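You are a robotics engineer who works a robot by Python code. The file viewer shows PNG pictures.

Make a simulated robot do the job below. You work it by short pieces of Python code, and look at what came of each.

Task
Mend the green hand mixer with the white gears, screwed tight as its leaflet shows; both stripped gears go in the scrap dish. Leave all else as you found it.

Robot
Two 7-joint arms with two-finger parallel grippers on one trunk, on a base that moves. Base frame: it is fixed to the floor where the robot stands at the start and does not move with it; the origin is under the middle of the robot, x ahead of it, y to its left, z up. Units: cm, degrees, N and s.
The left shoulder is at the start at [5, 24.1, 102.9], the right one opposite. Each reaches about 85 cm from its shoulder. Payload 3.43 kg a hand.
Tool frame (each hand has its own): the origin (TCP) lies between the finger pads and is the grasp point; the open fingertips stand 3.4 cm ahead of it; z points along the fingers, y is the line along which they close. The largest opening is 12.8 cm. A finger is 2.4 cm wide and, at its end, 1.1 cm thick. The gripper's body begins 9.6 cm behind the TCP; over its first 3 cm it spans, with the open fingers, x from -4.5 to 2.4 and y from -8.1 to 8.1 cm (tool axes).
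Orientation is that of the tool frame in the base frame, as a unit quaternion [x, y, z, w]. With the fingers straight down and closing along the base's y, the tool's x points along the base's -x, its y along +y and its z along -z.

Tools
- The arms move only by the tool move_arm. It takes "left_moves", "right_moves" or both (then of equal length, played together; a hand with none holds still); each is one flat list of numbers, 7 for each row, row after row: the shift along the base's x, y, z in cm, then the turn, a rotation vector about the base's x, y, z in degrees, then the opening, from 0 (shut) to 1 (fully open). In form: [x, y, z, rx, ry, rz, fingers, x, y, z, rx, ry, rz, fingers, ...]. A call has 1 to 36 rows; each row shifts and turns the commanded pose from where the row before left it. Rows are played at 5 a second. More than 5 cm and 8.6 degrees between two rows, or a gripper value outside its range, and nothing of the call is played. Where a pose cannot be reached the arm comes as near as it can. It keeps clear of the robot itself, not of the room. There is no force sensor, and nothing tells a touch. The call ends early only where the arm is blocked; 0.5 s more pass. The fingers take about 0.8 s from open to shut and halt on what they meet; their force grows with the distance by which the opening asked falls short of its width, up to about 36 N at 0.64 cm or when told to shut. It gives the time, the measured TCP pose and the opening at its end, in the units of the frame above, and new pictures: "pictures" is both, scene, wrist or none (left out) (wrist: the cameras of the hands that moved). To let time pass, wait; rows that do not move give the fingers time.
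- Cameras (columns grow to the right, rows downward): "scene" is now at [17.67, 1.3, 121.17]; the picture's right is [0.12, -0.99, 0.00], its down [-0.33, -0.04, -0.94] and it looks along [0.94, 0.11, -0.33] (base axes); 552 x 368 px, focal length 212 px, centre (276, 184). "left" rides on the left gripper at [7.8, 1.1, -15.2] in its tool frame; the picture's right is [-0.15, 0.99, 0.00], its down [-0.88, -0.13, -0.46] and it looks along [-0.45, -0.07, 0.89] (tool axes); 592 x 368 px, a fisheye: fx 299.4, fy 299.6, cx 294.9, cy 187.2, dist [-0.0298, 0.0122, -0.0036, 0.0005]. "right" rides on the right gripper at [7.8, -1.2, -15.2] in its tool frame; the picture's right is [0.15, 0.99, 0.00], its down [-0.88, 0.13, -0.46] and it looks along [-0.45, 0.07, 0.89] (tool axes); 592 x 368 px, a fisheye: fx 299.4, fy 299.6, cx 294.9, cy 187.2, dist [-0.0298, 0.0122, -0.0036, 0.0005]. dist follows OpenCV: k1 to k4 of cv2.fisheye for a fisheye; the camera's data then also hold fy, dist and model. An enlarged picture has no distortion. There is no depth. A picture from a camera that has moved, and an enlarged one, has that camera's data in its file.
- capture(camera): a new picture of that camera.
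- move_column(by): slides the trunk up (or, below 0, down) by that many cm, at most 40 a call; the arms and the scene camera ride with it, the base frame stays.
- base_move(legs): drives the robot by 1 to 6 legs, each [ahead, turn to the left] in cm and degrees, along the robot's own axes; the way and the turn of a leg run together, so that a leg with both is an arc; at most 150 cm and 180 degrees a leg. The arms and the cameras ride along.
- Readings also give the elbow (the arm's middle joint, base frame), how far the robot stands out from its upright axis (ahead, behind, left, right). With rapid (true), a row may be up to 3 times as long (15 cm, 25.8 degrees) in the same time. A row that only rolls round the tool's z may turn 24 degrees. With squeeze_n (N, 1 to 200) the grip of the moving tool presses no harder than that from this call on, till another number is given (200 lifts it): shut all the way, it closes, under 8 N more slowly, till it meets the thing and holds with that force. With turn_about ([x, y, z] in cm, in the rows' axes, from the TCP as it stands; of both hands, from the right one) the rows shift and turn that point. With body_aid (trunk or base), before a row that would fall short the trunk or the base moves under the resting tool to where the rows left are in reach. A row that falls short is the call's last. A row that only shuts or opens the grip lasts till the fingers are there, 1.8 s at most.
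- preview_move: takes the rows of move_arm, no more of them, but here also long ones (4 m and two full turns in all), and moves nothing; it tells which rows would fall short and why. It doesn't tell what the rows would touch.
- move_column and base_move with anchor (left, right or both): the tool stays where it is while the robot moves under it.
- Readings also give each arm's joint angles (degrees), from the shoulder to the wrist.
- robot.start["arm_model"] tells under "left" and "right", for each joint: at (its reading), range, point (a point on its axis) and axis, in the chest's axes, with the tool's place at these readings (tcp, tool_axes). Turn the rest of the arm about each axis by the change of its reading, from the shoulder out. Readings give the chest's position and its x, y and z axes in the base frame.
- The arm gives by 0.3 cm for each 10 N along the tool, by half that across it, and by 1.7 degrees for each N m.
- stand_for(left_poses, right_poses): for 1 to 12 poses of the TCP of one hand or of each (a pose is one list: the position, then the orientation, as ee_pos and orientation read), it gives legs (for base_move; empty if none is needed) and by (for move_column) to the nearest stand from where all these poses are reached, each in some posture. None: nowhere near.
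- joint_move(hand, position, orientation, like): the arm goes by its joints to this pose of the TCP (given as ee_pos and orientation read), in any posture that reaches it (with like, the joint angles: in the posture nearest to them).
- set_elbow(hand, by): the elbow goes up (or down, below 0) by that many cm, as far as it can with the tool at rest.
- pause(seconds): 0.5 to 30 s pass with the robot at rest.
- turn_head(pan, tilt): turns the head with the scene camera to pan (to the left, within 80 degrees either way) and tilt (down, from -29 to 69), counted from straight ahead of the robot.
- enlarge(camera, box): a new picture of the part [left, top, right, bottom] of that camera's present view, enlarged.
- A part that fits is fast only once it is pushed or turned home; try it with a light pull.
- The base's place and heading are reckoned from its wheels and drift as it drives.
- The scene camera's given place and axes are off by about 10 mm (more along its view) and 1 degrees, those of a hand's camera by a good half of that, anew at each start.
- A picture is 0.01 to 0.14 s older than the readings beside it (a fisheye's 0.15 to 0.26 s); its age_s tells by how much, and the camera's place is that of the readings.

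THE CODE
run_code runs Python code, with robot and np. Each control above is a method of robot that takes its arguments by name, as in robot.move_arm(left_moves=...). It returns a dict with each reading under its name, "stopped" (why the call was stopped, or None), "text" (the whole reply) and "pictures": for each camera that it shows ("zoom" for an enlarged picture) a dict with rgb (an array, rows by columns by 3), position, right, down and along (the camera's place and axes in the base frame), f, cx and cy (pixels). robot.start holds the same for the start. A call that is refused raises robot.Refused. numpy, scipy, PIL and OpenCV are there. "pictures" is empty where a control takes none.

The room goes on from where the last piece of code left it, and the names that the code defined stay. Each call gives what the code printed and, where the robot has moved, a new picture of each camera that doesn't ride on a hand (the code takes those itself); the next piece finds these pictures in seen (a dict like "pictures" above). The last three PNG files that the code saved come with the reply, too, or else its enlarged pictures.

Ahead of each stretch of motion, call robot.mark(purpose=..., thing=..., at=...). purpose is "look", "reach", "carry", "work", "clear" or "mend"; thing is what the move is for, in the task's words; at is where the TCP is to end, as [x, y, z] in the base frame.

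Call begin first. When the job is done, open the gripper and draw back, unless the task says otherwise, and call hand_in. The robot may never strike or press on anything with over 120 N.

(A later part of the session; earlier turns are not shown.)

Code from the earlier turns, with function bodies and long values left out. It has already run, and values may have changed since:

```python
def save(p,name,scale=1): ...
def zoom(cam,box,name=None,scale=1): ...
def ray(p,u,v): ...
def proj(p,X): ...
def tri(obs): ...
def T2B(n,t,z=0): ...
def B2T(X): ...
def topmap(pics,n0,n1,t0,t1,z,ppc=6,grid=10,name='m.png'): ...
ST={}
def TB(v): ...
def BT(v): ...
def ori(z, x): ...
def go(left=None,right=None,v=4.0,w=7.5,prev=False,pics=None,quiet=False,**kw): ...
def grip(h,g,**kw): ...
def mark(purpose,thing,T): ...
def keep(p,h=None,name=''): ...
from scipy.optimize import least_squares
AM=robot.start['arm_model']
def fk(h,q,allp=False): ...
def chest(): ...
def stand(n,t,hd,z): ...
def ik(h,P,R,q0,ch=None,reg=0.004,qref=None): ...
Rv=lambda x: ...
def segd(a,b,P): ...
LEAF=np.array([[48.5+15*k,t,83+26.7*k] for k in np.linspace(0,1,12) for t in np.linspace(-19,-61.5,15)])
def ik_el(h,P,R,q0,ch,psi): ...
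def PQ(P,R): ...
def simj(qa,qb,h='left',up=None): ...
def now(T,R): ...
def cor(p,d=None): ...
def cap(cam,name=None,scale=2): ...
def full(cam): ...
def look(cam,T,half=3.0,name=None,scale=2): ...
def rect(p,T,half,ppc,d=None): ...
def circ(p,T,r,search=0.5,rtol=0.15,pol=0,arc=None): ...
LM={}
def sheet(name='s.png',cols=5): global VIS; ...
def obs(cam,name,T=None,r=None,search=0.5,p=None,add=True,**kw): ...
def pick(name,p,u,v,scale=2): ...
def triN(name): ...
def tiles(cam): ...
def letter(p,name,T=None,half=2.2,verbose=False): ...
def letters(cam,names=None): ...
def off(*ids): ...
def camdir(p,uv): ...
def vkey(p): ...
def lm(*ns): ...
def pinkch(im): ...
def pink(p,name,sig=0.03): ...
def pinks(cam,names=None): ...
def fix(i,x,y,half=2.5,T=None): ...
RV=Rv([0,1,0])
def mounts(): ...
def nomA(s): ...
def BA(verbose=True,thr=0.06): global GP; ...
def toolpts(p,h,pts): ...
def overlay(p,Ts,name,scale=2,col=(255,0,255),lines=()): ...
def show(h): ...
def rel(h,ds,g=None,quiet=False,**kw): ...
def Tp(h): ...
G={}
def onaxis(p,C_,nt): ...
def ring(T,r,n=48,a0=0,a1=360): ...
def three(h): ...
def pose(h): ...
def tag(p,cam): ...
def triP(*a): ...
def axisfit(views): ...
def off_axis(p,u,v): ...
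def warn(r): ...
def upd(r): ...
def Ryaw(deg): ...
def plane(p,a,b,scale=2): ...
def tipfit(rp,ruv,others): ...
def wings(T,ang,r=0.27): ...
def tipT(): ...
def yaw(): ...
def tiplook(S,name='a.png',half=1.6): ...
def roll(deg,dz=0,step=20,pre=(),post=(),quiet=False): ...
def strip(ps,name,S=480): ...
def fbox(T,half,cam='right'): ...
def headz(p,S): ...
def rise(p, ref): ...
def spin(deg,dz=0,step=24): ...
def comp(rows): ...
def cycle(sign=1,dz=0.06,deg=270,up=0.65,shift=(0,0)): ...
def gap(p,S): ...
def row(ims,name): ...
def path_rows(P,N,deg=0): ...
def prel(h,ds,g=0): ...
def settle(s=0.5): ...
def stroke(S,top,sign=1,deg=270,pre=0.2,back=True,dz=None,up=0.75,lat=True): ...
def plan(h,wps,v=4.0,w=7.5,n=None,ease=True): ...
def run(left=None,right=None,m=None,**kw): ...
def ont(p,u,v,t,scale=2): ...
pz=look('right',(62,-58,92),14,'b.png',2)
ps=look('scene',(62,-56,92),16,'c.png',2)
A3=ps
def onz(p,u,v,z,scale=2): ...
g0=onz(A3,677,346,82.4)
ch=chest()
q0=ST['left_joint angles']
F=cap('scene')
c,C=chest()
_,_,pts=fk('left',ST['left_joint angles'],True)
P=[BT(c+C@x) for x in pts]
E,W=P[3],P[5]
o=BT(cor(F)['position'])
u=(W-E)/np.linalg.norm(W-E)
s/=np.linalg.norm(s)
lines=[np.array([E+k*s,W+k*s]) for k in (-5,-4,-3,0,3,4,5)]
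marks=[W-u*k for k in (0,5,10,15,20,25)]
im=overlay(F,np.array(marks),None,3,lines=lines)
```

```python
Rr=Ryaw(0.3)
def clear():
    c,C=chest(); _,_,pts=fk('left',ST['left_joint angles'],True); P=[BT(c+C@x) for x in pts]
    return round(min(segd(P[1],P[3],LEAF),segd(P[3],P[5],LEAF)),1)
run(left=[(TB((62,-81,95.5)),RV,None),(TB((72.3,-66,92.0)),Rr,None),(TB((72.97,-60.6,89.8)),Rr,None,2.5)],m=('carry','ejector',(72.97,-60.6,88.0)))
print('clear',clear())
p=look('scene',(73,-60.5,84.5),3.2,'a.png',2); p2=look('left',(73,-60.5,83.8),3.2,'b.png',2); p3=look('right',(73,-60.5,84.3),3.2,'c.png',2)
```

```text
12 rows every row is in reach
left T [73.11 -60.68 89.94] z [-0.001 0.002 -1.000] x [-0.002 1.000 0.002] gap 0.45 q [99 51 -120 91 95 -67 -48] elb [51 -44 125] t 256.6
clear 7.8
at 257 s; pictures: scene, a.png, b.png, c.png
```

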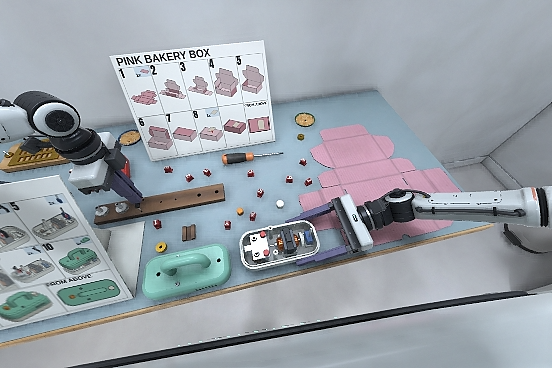

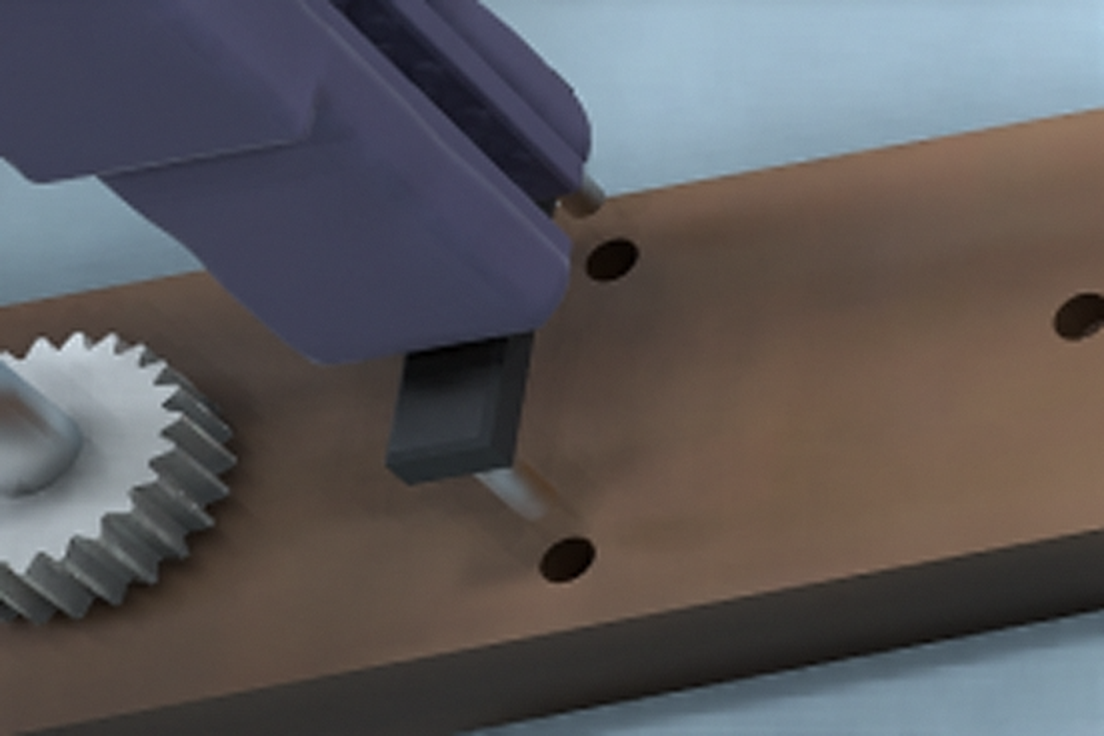

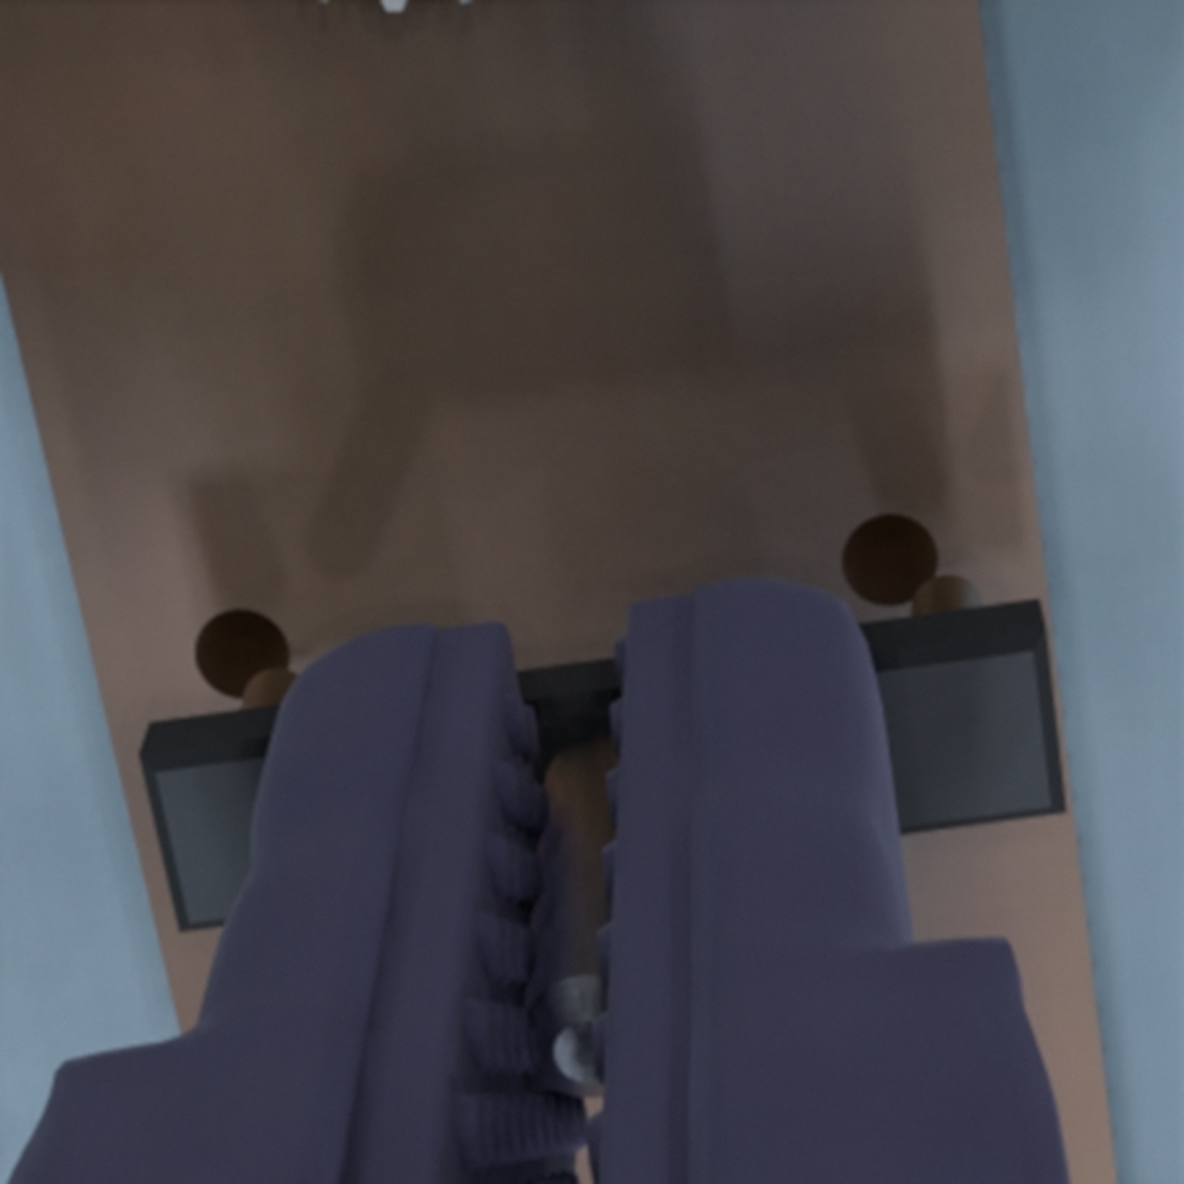

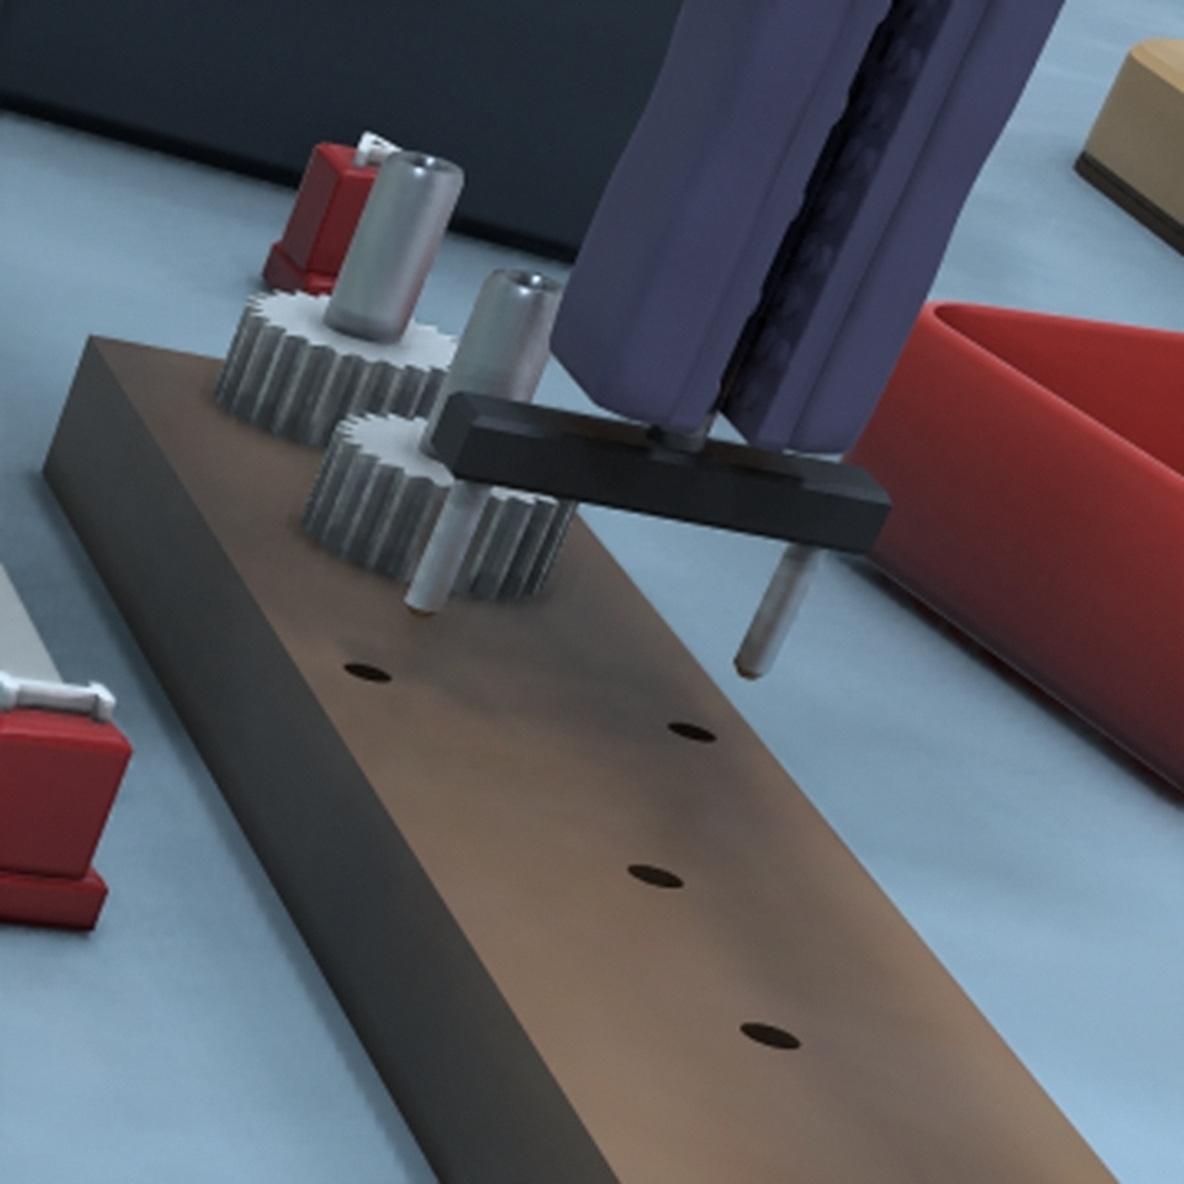

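```python
def diff3(ref,*a):
    """a: (picture,(u,v) of the point,(u,v) of the reference) in 2x coords; returns the point relative to the reference"""
    ref=np.array(ref,float)
    def f(d):
        r=[]
        for p,uv,uv0 in a:
            P=cor(p); x=proj(P,TB(ref+d))[0]-proj(P,TB(ref))[0]; s=np.linalg.norm(TB(ref)-P['position'])/P['f']
            r+=list((x-(np.array(uv)-np.array(uv0))/2)*s)
        return r
    s=least_squares(f,np.zeros(3)); return s.x.round(3),np.round(s.fun,3)
print(diff3((74.82,-60.51,83.49),(p3,(747,667),(692,731)),(p2,(945,609),(890,559)),(p,(590,203),(612,260))))
print(diff3((71.1,-60.53,83.49),(p3,(423,604),(367,672)),(p2,(276,701),(242,653))))
VIS=[]
obs('left','en',p=p2,add=False,arc=(150,360)); obs('left','ef',p=p2,add=False,arc=(150,360))
```

```text
(array([ 0.25, -0.09,  0.72]), array([ 0.03,  0.01, -0.01,  0.01, -0.01,  0.02]))
(array([ 0.27, -0.05,  0.75]), array([-0.01, -0.  ,  0.01,  0.  ]))
181 left en [ 70.96 -60.56  83.49] r 0.259 s 3.07
181 left ef [ 74.67 -60.54  83.49] r 0.263 s 3.41
at 257 s; pictures: none, as the robot has not moved
```

```python
rel('left',[(-0.26,0.07,-0.4)])
p=look('scene',(73,-60.5,84.5),3.2); p2=look('left',(73,-60.5,83.8),3.2,'b.png',2); p3=look('right',(73,-60.5,84.3),3.2,'c.png',2)
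```

```text
left T [72.88 -60.59 89.50] z [-0.001 0.001 -1.000] x [-0.002 1.000 0.001] gap 0.45 q [98 51 -120 92 95 -67 -48] elb [51 -44 125] t 257.5
at 258 s; pictures: scene, b.png, c.png
```

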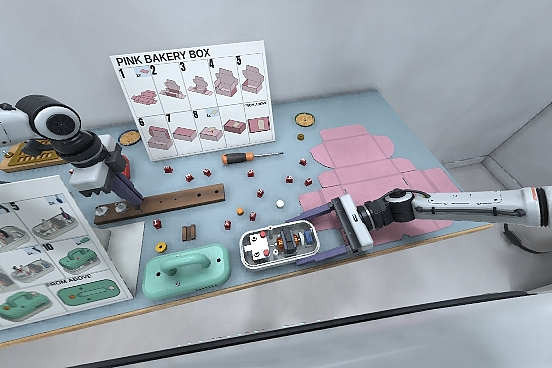

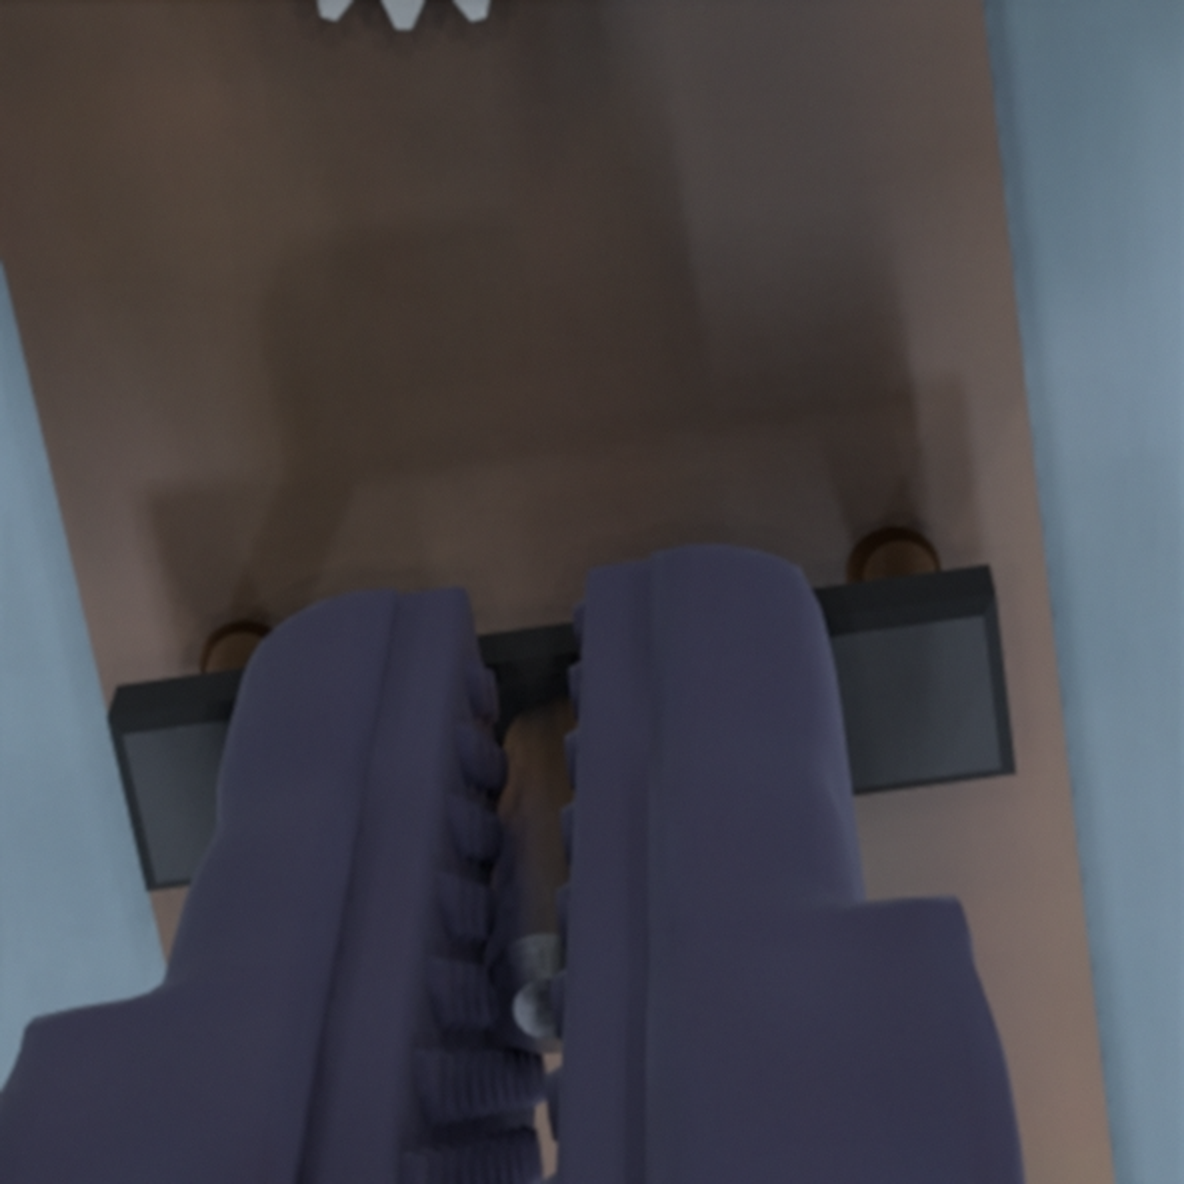

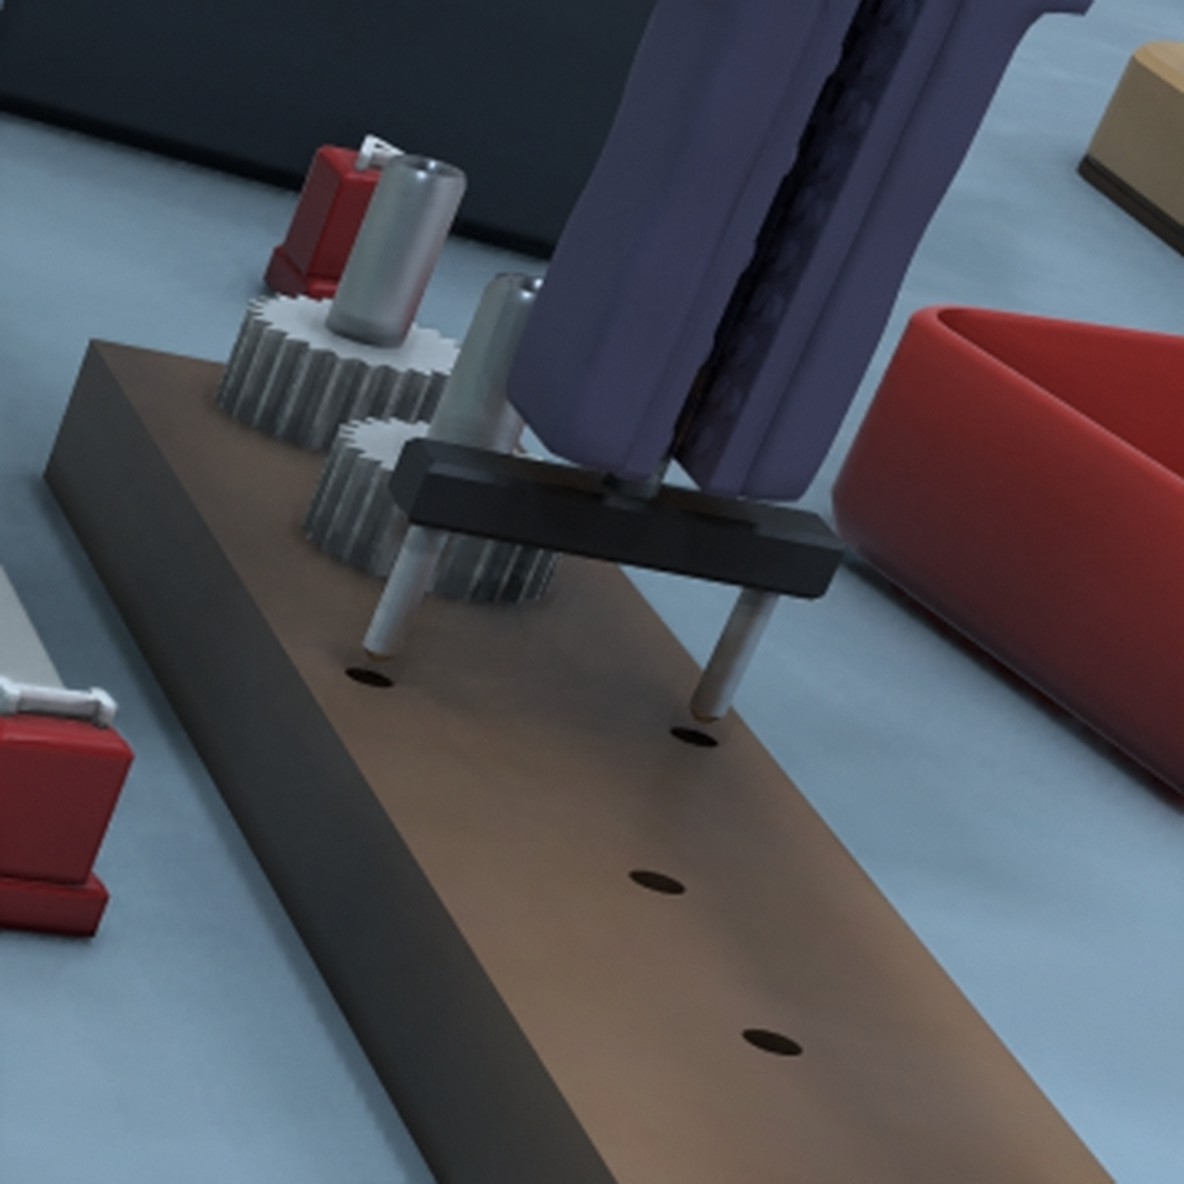

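```python
rel('left',[(-0.02,0,-0.4),(0,0,-0.45),(0,0,-0.35)])
G['ej_park']=pose('left')
p3=look('right',(73,-60.5,84.3),3.2,'c.png',2); p2=look('left',(73,-53,85.5),5,'b.png',2); NG0=p2; NG0r=look('right',(73,-53,85.5),3.2)
print(clear())
```

```text
left T [72.82 -60.66 88.20] z [-0.001 0.002 -1.000] x [-0.002 1.000 0.002] gap 0.45 q [97 51 -120 91 94 -66 -48] elb [51 -44 124] t 258.6
6.4
at 259 s; pictures: scene, c.png, b.png
```

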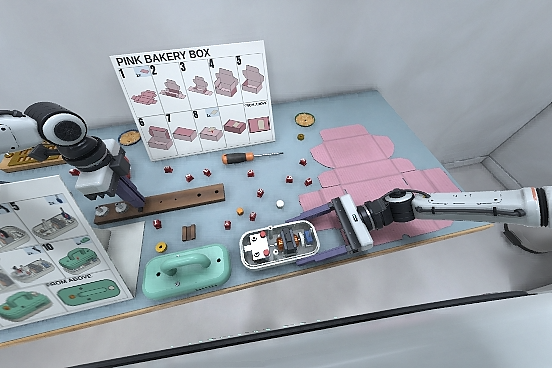

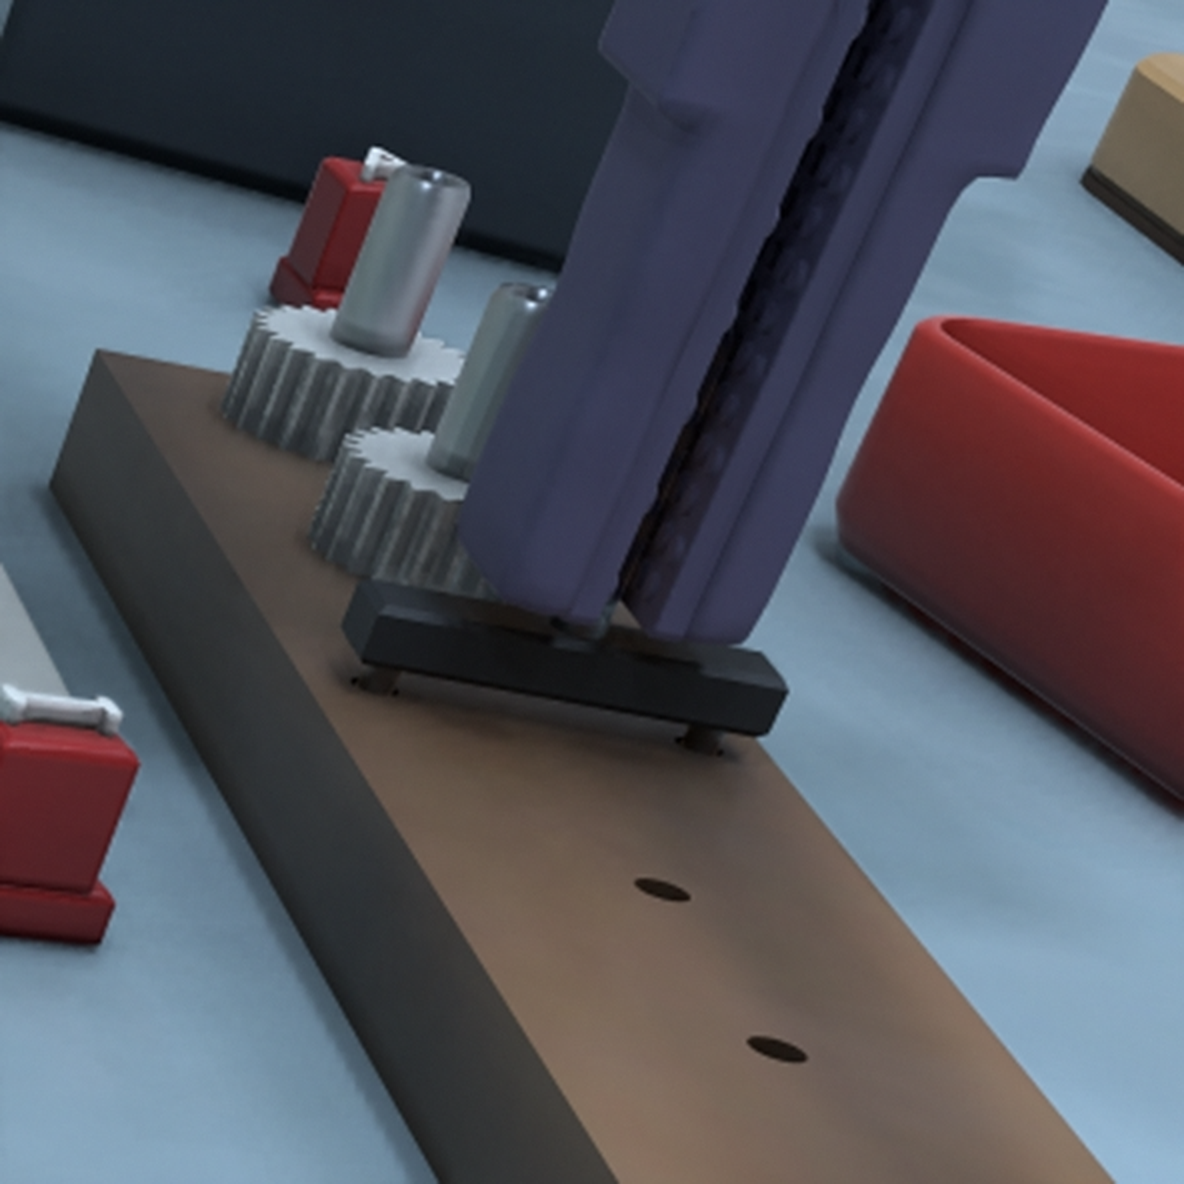

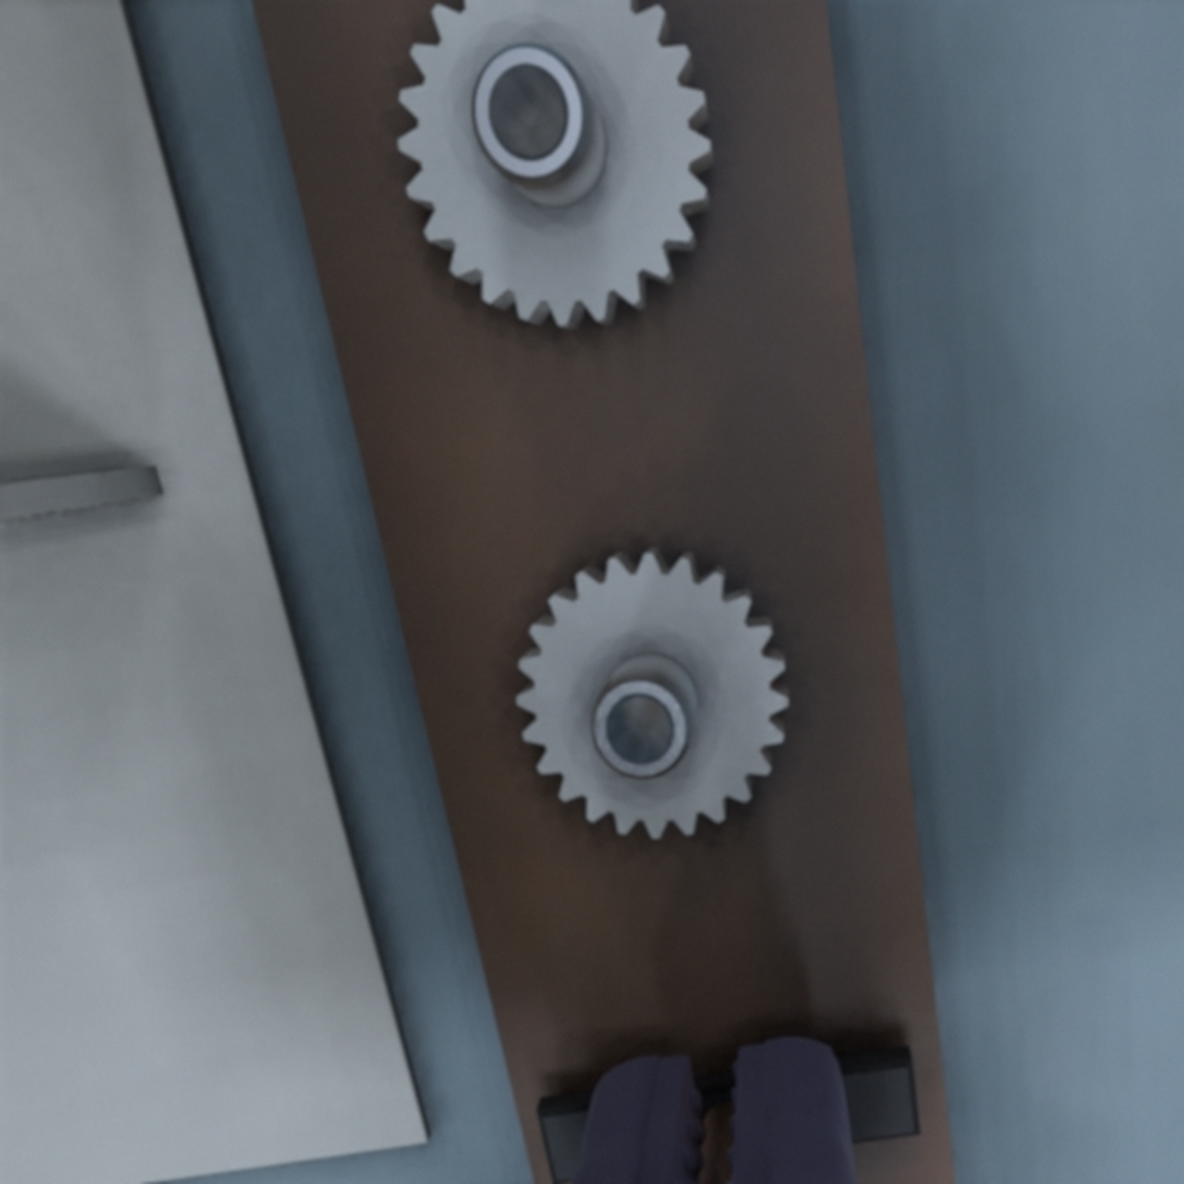

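```python
VIS=[]
print('tops',triP((NG0,528,111),(p3,432,178)),triP((NG0,640,728),(p3,526,294)))
for nm,T in (('g1',(72.8,-50.6,86.4)),('g2',(72.8,-55.55,86.4))):
    obs('left',nm,T,0.45,0.3,add=False,rtol=0.08)
for nm,T in (('g1',(72.8,-50.6,84.55)),('g2',(72.8,-55.55,84.55))):
    obs('left',nm,T,1.35,0.3,add=False,rtol=0.08)
for nm in ('pn','pf'): obs('scene',nm,add=False)
obs('scene','cn',(51.45,-91.75,87.77),0.6,0.25,add=False); obs('scene','cf',(55.8,-91.72,87.77),0.6,0.25,add=False)
obs('scene','spn',(51.75,-89.53,86.95),0.33,0.2,add=False); obs('scene','spf',(55.45,-89.53,86.95),0.33,0.2,add=False)
sheet('a.png')
print('gear base',ont(p3,370,345,-50.6),ont(p3,432,178,-50.6),ont(p3,228,410,-50.6),ont(p3,255,325,-50.6))
print(LM['pn']['T'],LM['pf']['T'])
DS=look('scene',(87,-48,83),9,'b.png',2); DR=look('right',(87,-48,83),9,'c.png',2)
```

```text
tops (array([ 72.82, -50.57,  86.12]), [0.12, 0.12]) (array([ 72.78, -55.62,  86.14]), [0.04, 0.04])
181 left g1 [ 72.73 -50.58  86.4 ] r 0.441 s 5.97
181 left g2 [ 72.77 -55.58  86.4 ] r 0.441 s 4.69
181 left g1 [ 72.7  -50.59  84.55] r 1.425 s 2.73
181 left g2 [ 72.77 -55.58  84.55] r 1.441 s 3.53
181 scene pn [ 50.77 -93.81  88.69] r 0.553 s 6.9
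181 scene pf [ 56.59 -93.79  88.69] r 0.553 s 5.9
181 scene cn [ 51.52 -91.81  87.77] r 0.621 s 4.76
181 scene cf [ 55.89 -91.78  87.77] r 0.581 s 3.59
181 scene spn [ 51.86 -89.57  86.95] r 0.335 s 7.11
181 scene spf [ 55.57 -89.56  86.95] r 0.336 s 6.88
gear base [ 72.97 -50.6   84.31] [ 72.94 -50.6   86.1 ] [ 71.56 -50.6   83.35] [ 71.5  -50.6   84.29]
[ 50.74 -93.76  88.69] [ 56.55 -93.72  88.69]
at 259 s; pictures: a.png, b.png, c.png
```

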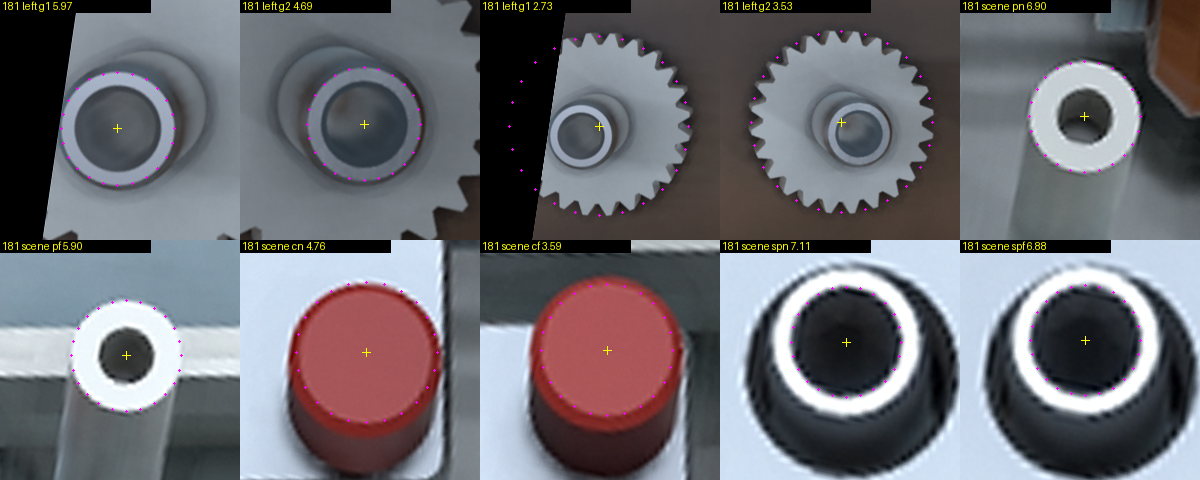

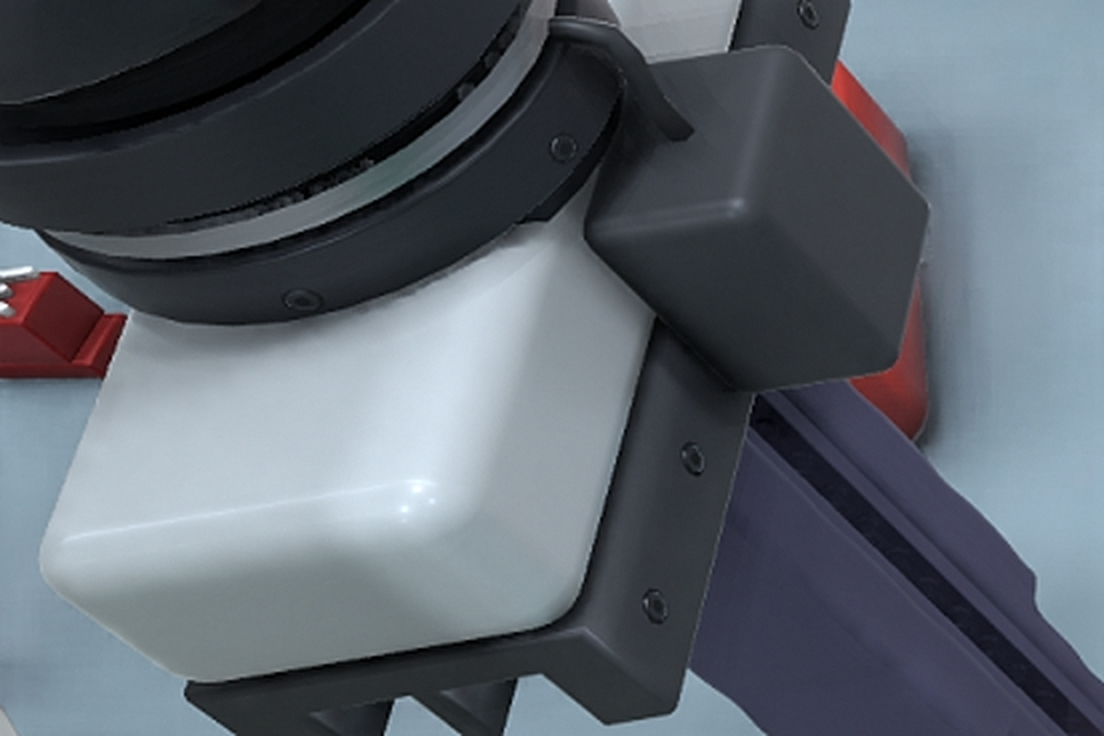

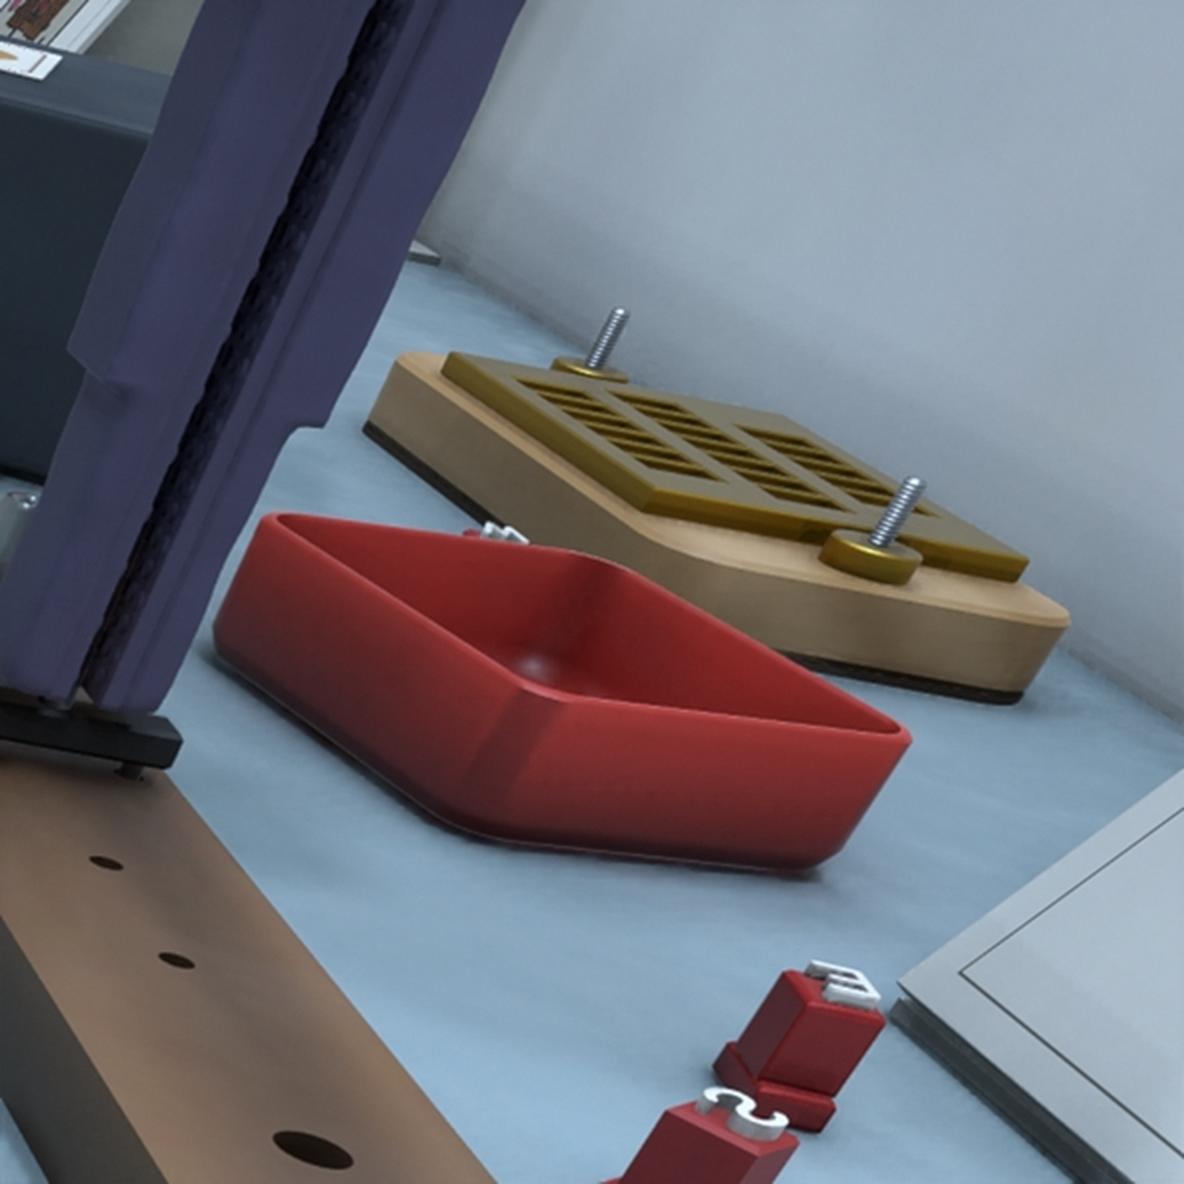

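```python
mark('clear','ejector',(72.8,-60.7,91.3))
grip('left',0.17)
run(left=[(TB((72.82,-60.7,91.2)),Rr,0.17,3.0),(TB((70,-68,93)),RV,0.17),(TB((57.2,-89.3,94.0)),RV,0.2),(TB((55.8,-91.52,92.8)),RV,0.2,2.5),(TB((55.8,-91.52,90.4)),RV,0.2,1.6)],m=('reach','red cap',(55.8,-91.52,90.2)))
p=look('right',(55.8,-91.7,87.5),2.6,'a.png',2); p2=look('left',(55.8,-91.7,87),3.0,'b.png',2); p3=look('scene',(73,-60.5,85),4.0,'c.png',2)
```

```text
left gap 2.15 None
13 rows every row is in reach
left T [55.81 -91.42 90.44] z [0.002 0.001 -1.000] x [-0.002 1.000 0.001] gap 2.52 q [99 9 -114 110 91 -66 12] elb [60 -64 127] t 262.4
at 263 s; pictures: scene, a.png, b.png, c.png
```

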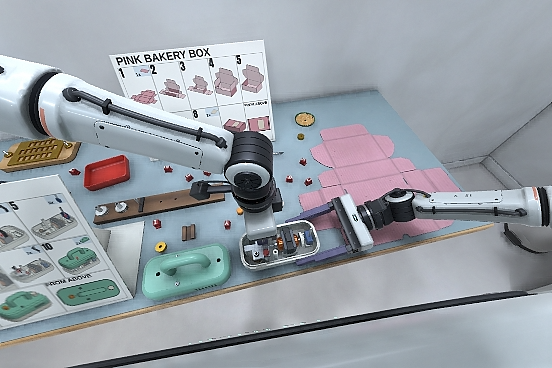

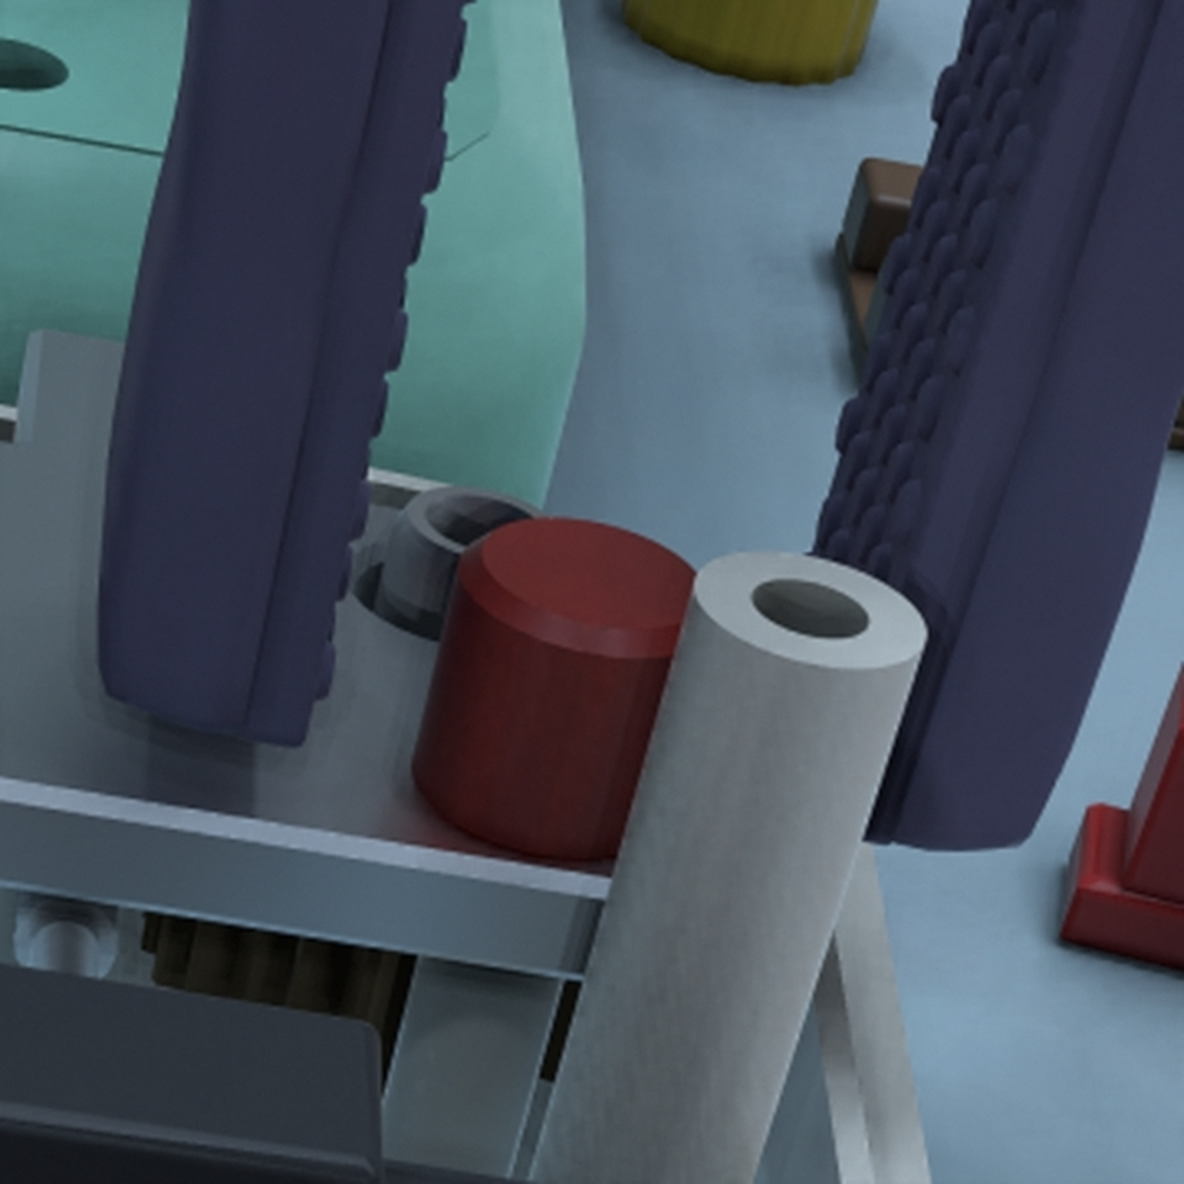

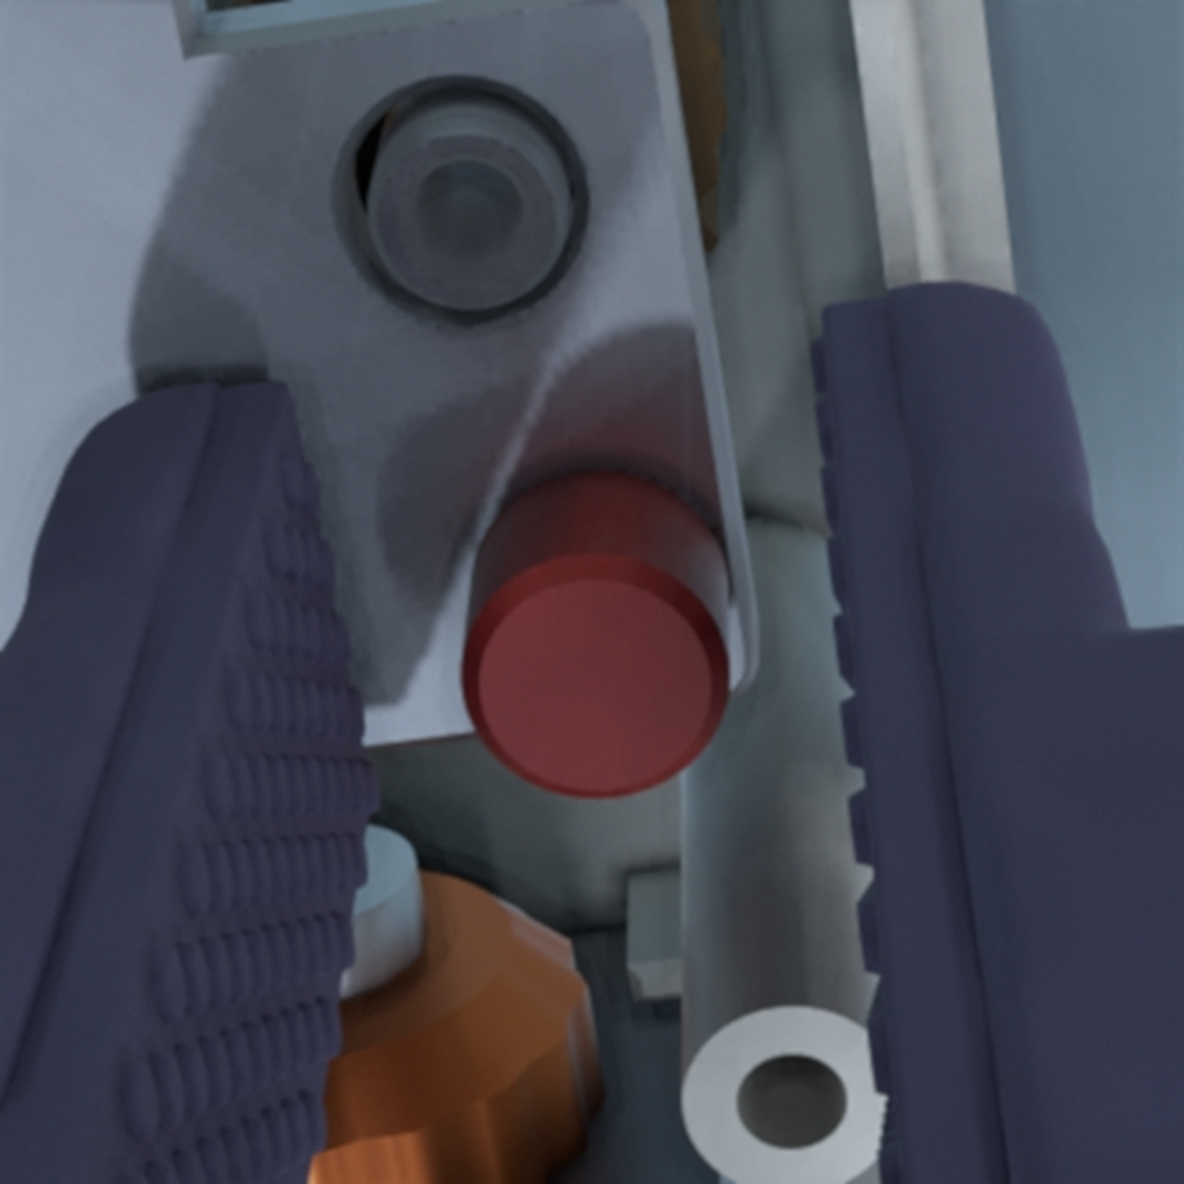

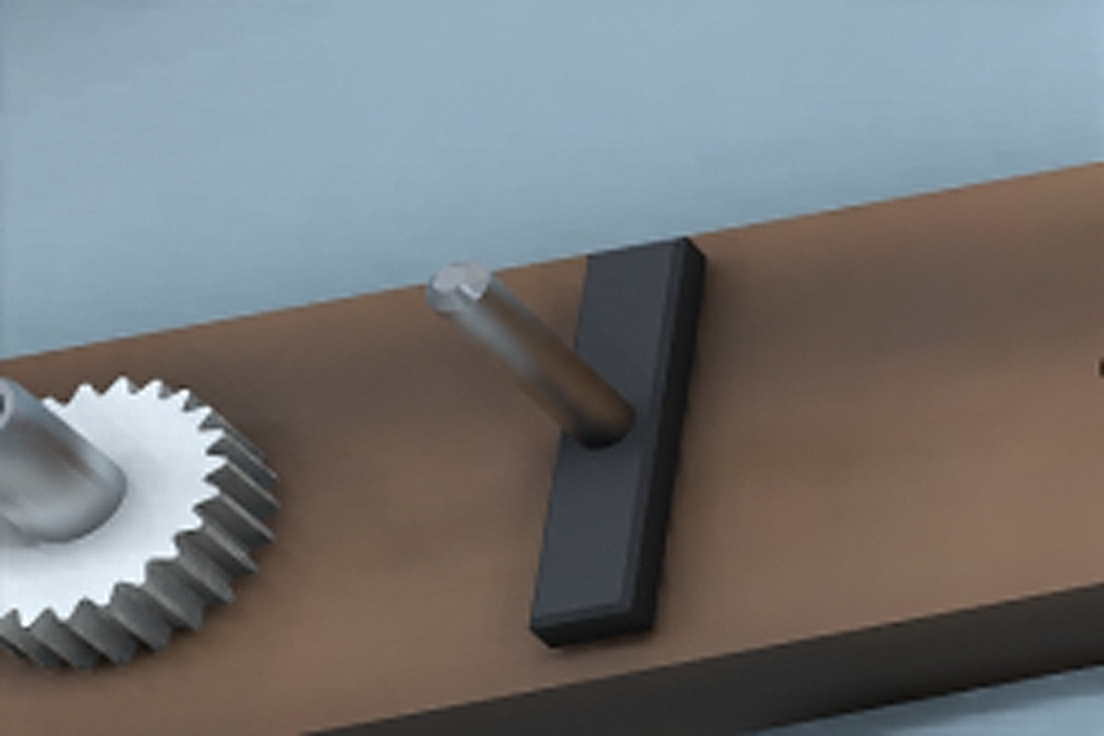

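```python
rel('left',[(0,-0.15,-0.22)])
grip('left',0.0); G['cf']=pose('left'); show('left')
CF0=dict(r=look('right',(55.8,-91.7,87.5),2.6),l=look('left',(55.8,-91.7,87),3.0))
mark('work','red cap',(55.8,-91.57,93.0))
rel('left',[(0,0,0.3),(0,0,0.4),(0,0,0.5),(0,0,0.8),(0,0,0.8)])
p=look('right',(55.3,-91.7,88.3),3.2,'a.png',2); p2=look('left',(55.8,-91.7,87),3.5,'b.png',2); show('right')
```

```text
left T [55.90 -91.54 90.20] z [0.004 0.000 -1.000] x [-0.003 1.000 0.000] gap 2.52 q [98 9 -115 109 90 -65 12] elb [60 -65 126] t 263.5
left gap 1.24 None
left T [55.85 -91.54 90.21] z [0.004 0.000 -1.000] x [-0.002 1.000 0.000] gap 1.24 q [98 9 -115 109 90 -65 13] elb [60 -65 126] t 264.2
left T [55.91 -91.65 93.10] z [0.004 0.000 -1.000] x [-0.002 1.000 0.000] gap 1.24 q [101 10 -112 110 94 -68 12] elb [59 -64 128] t 265.8
right T [53.74 -101.67 84.66] z [-0.003 0.941 -0.339] x [-0.000 0.339 0.941] gap 9.18 q [56 59 -106 99 -13 40 -129] elb [38 -140 113] t 265.8
at 266 s; pictures: scene, a.png, b.png
```

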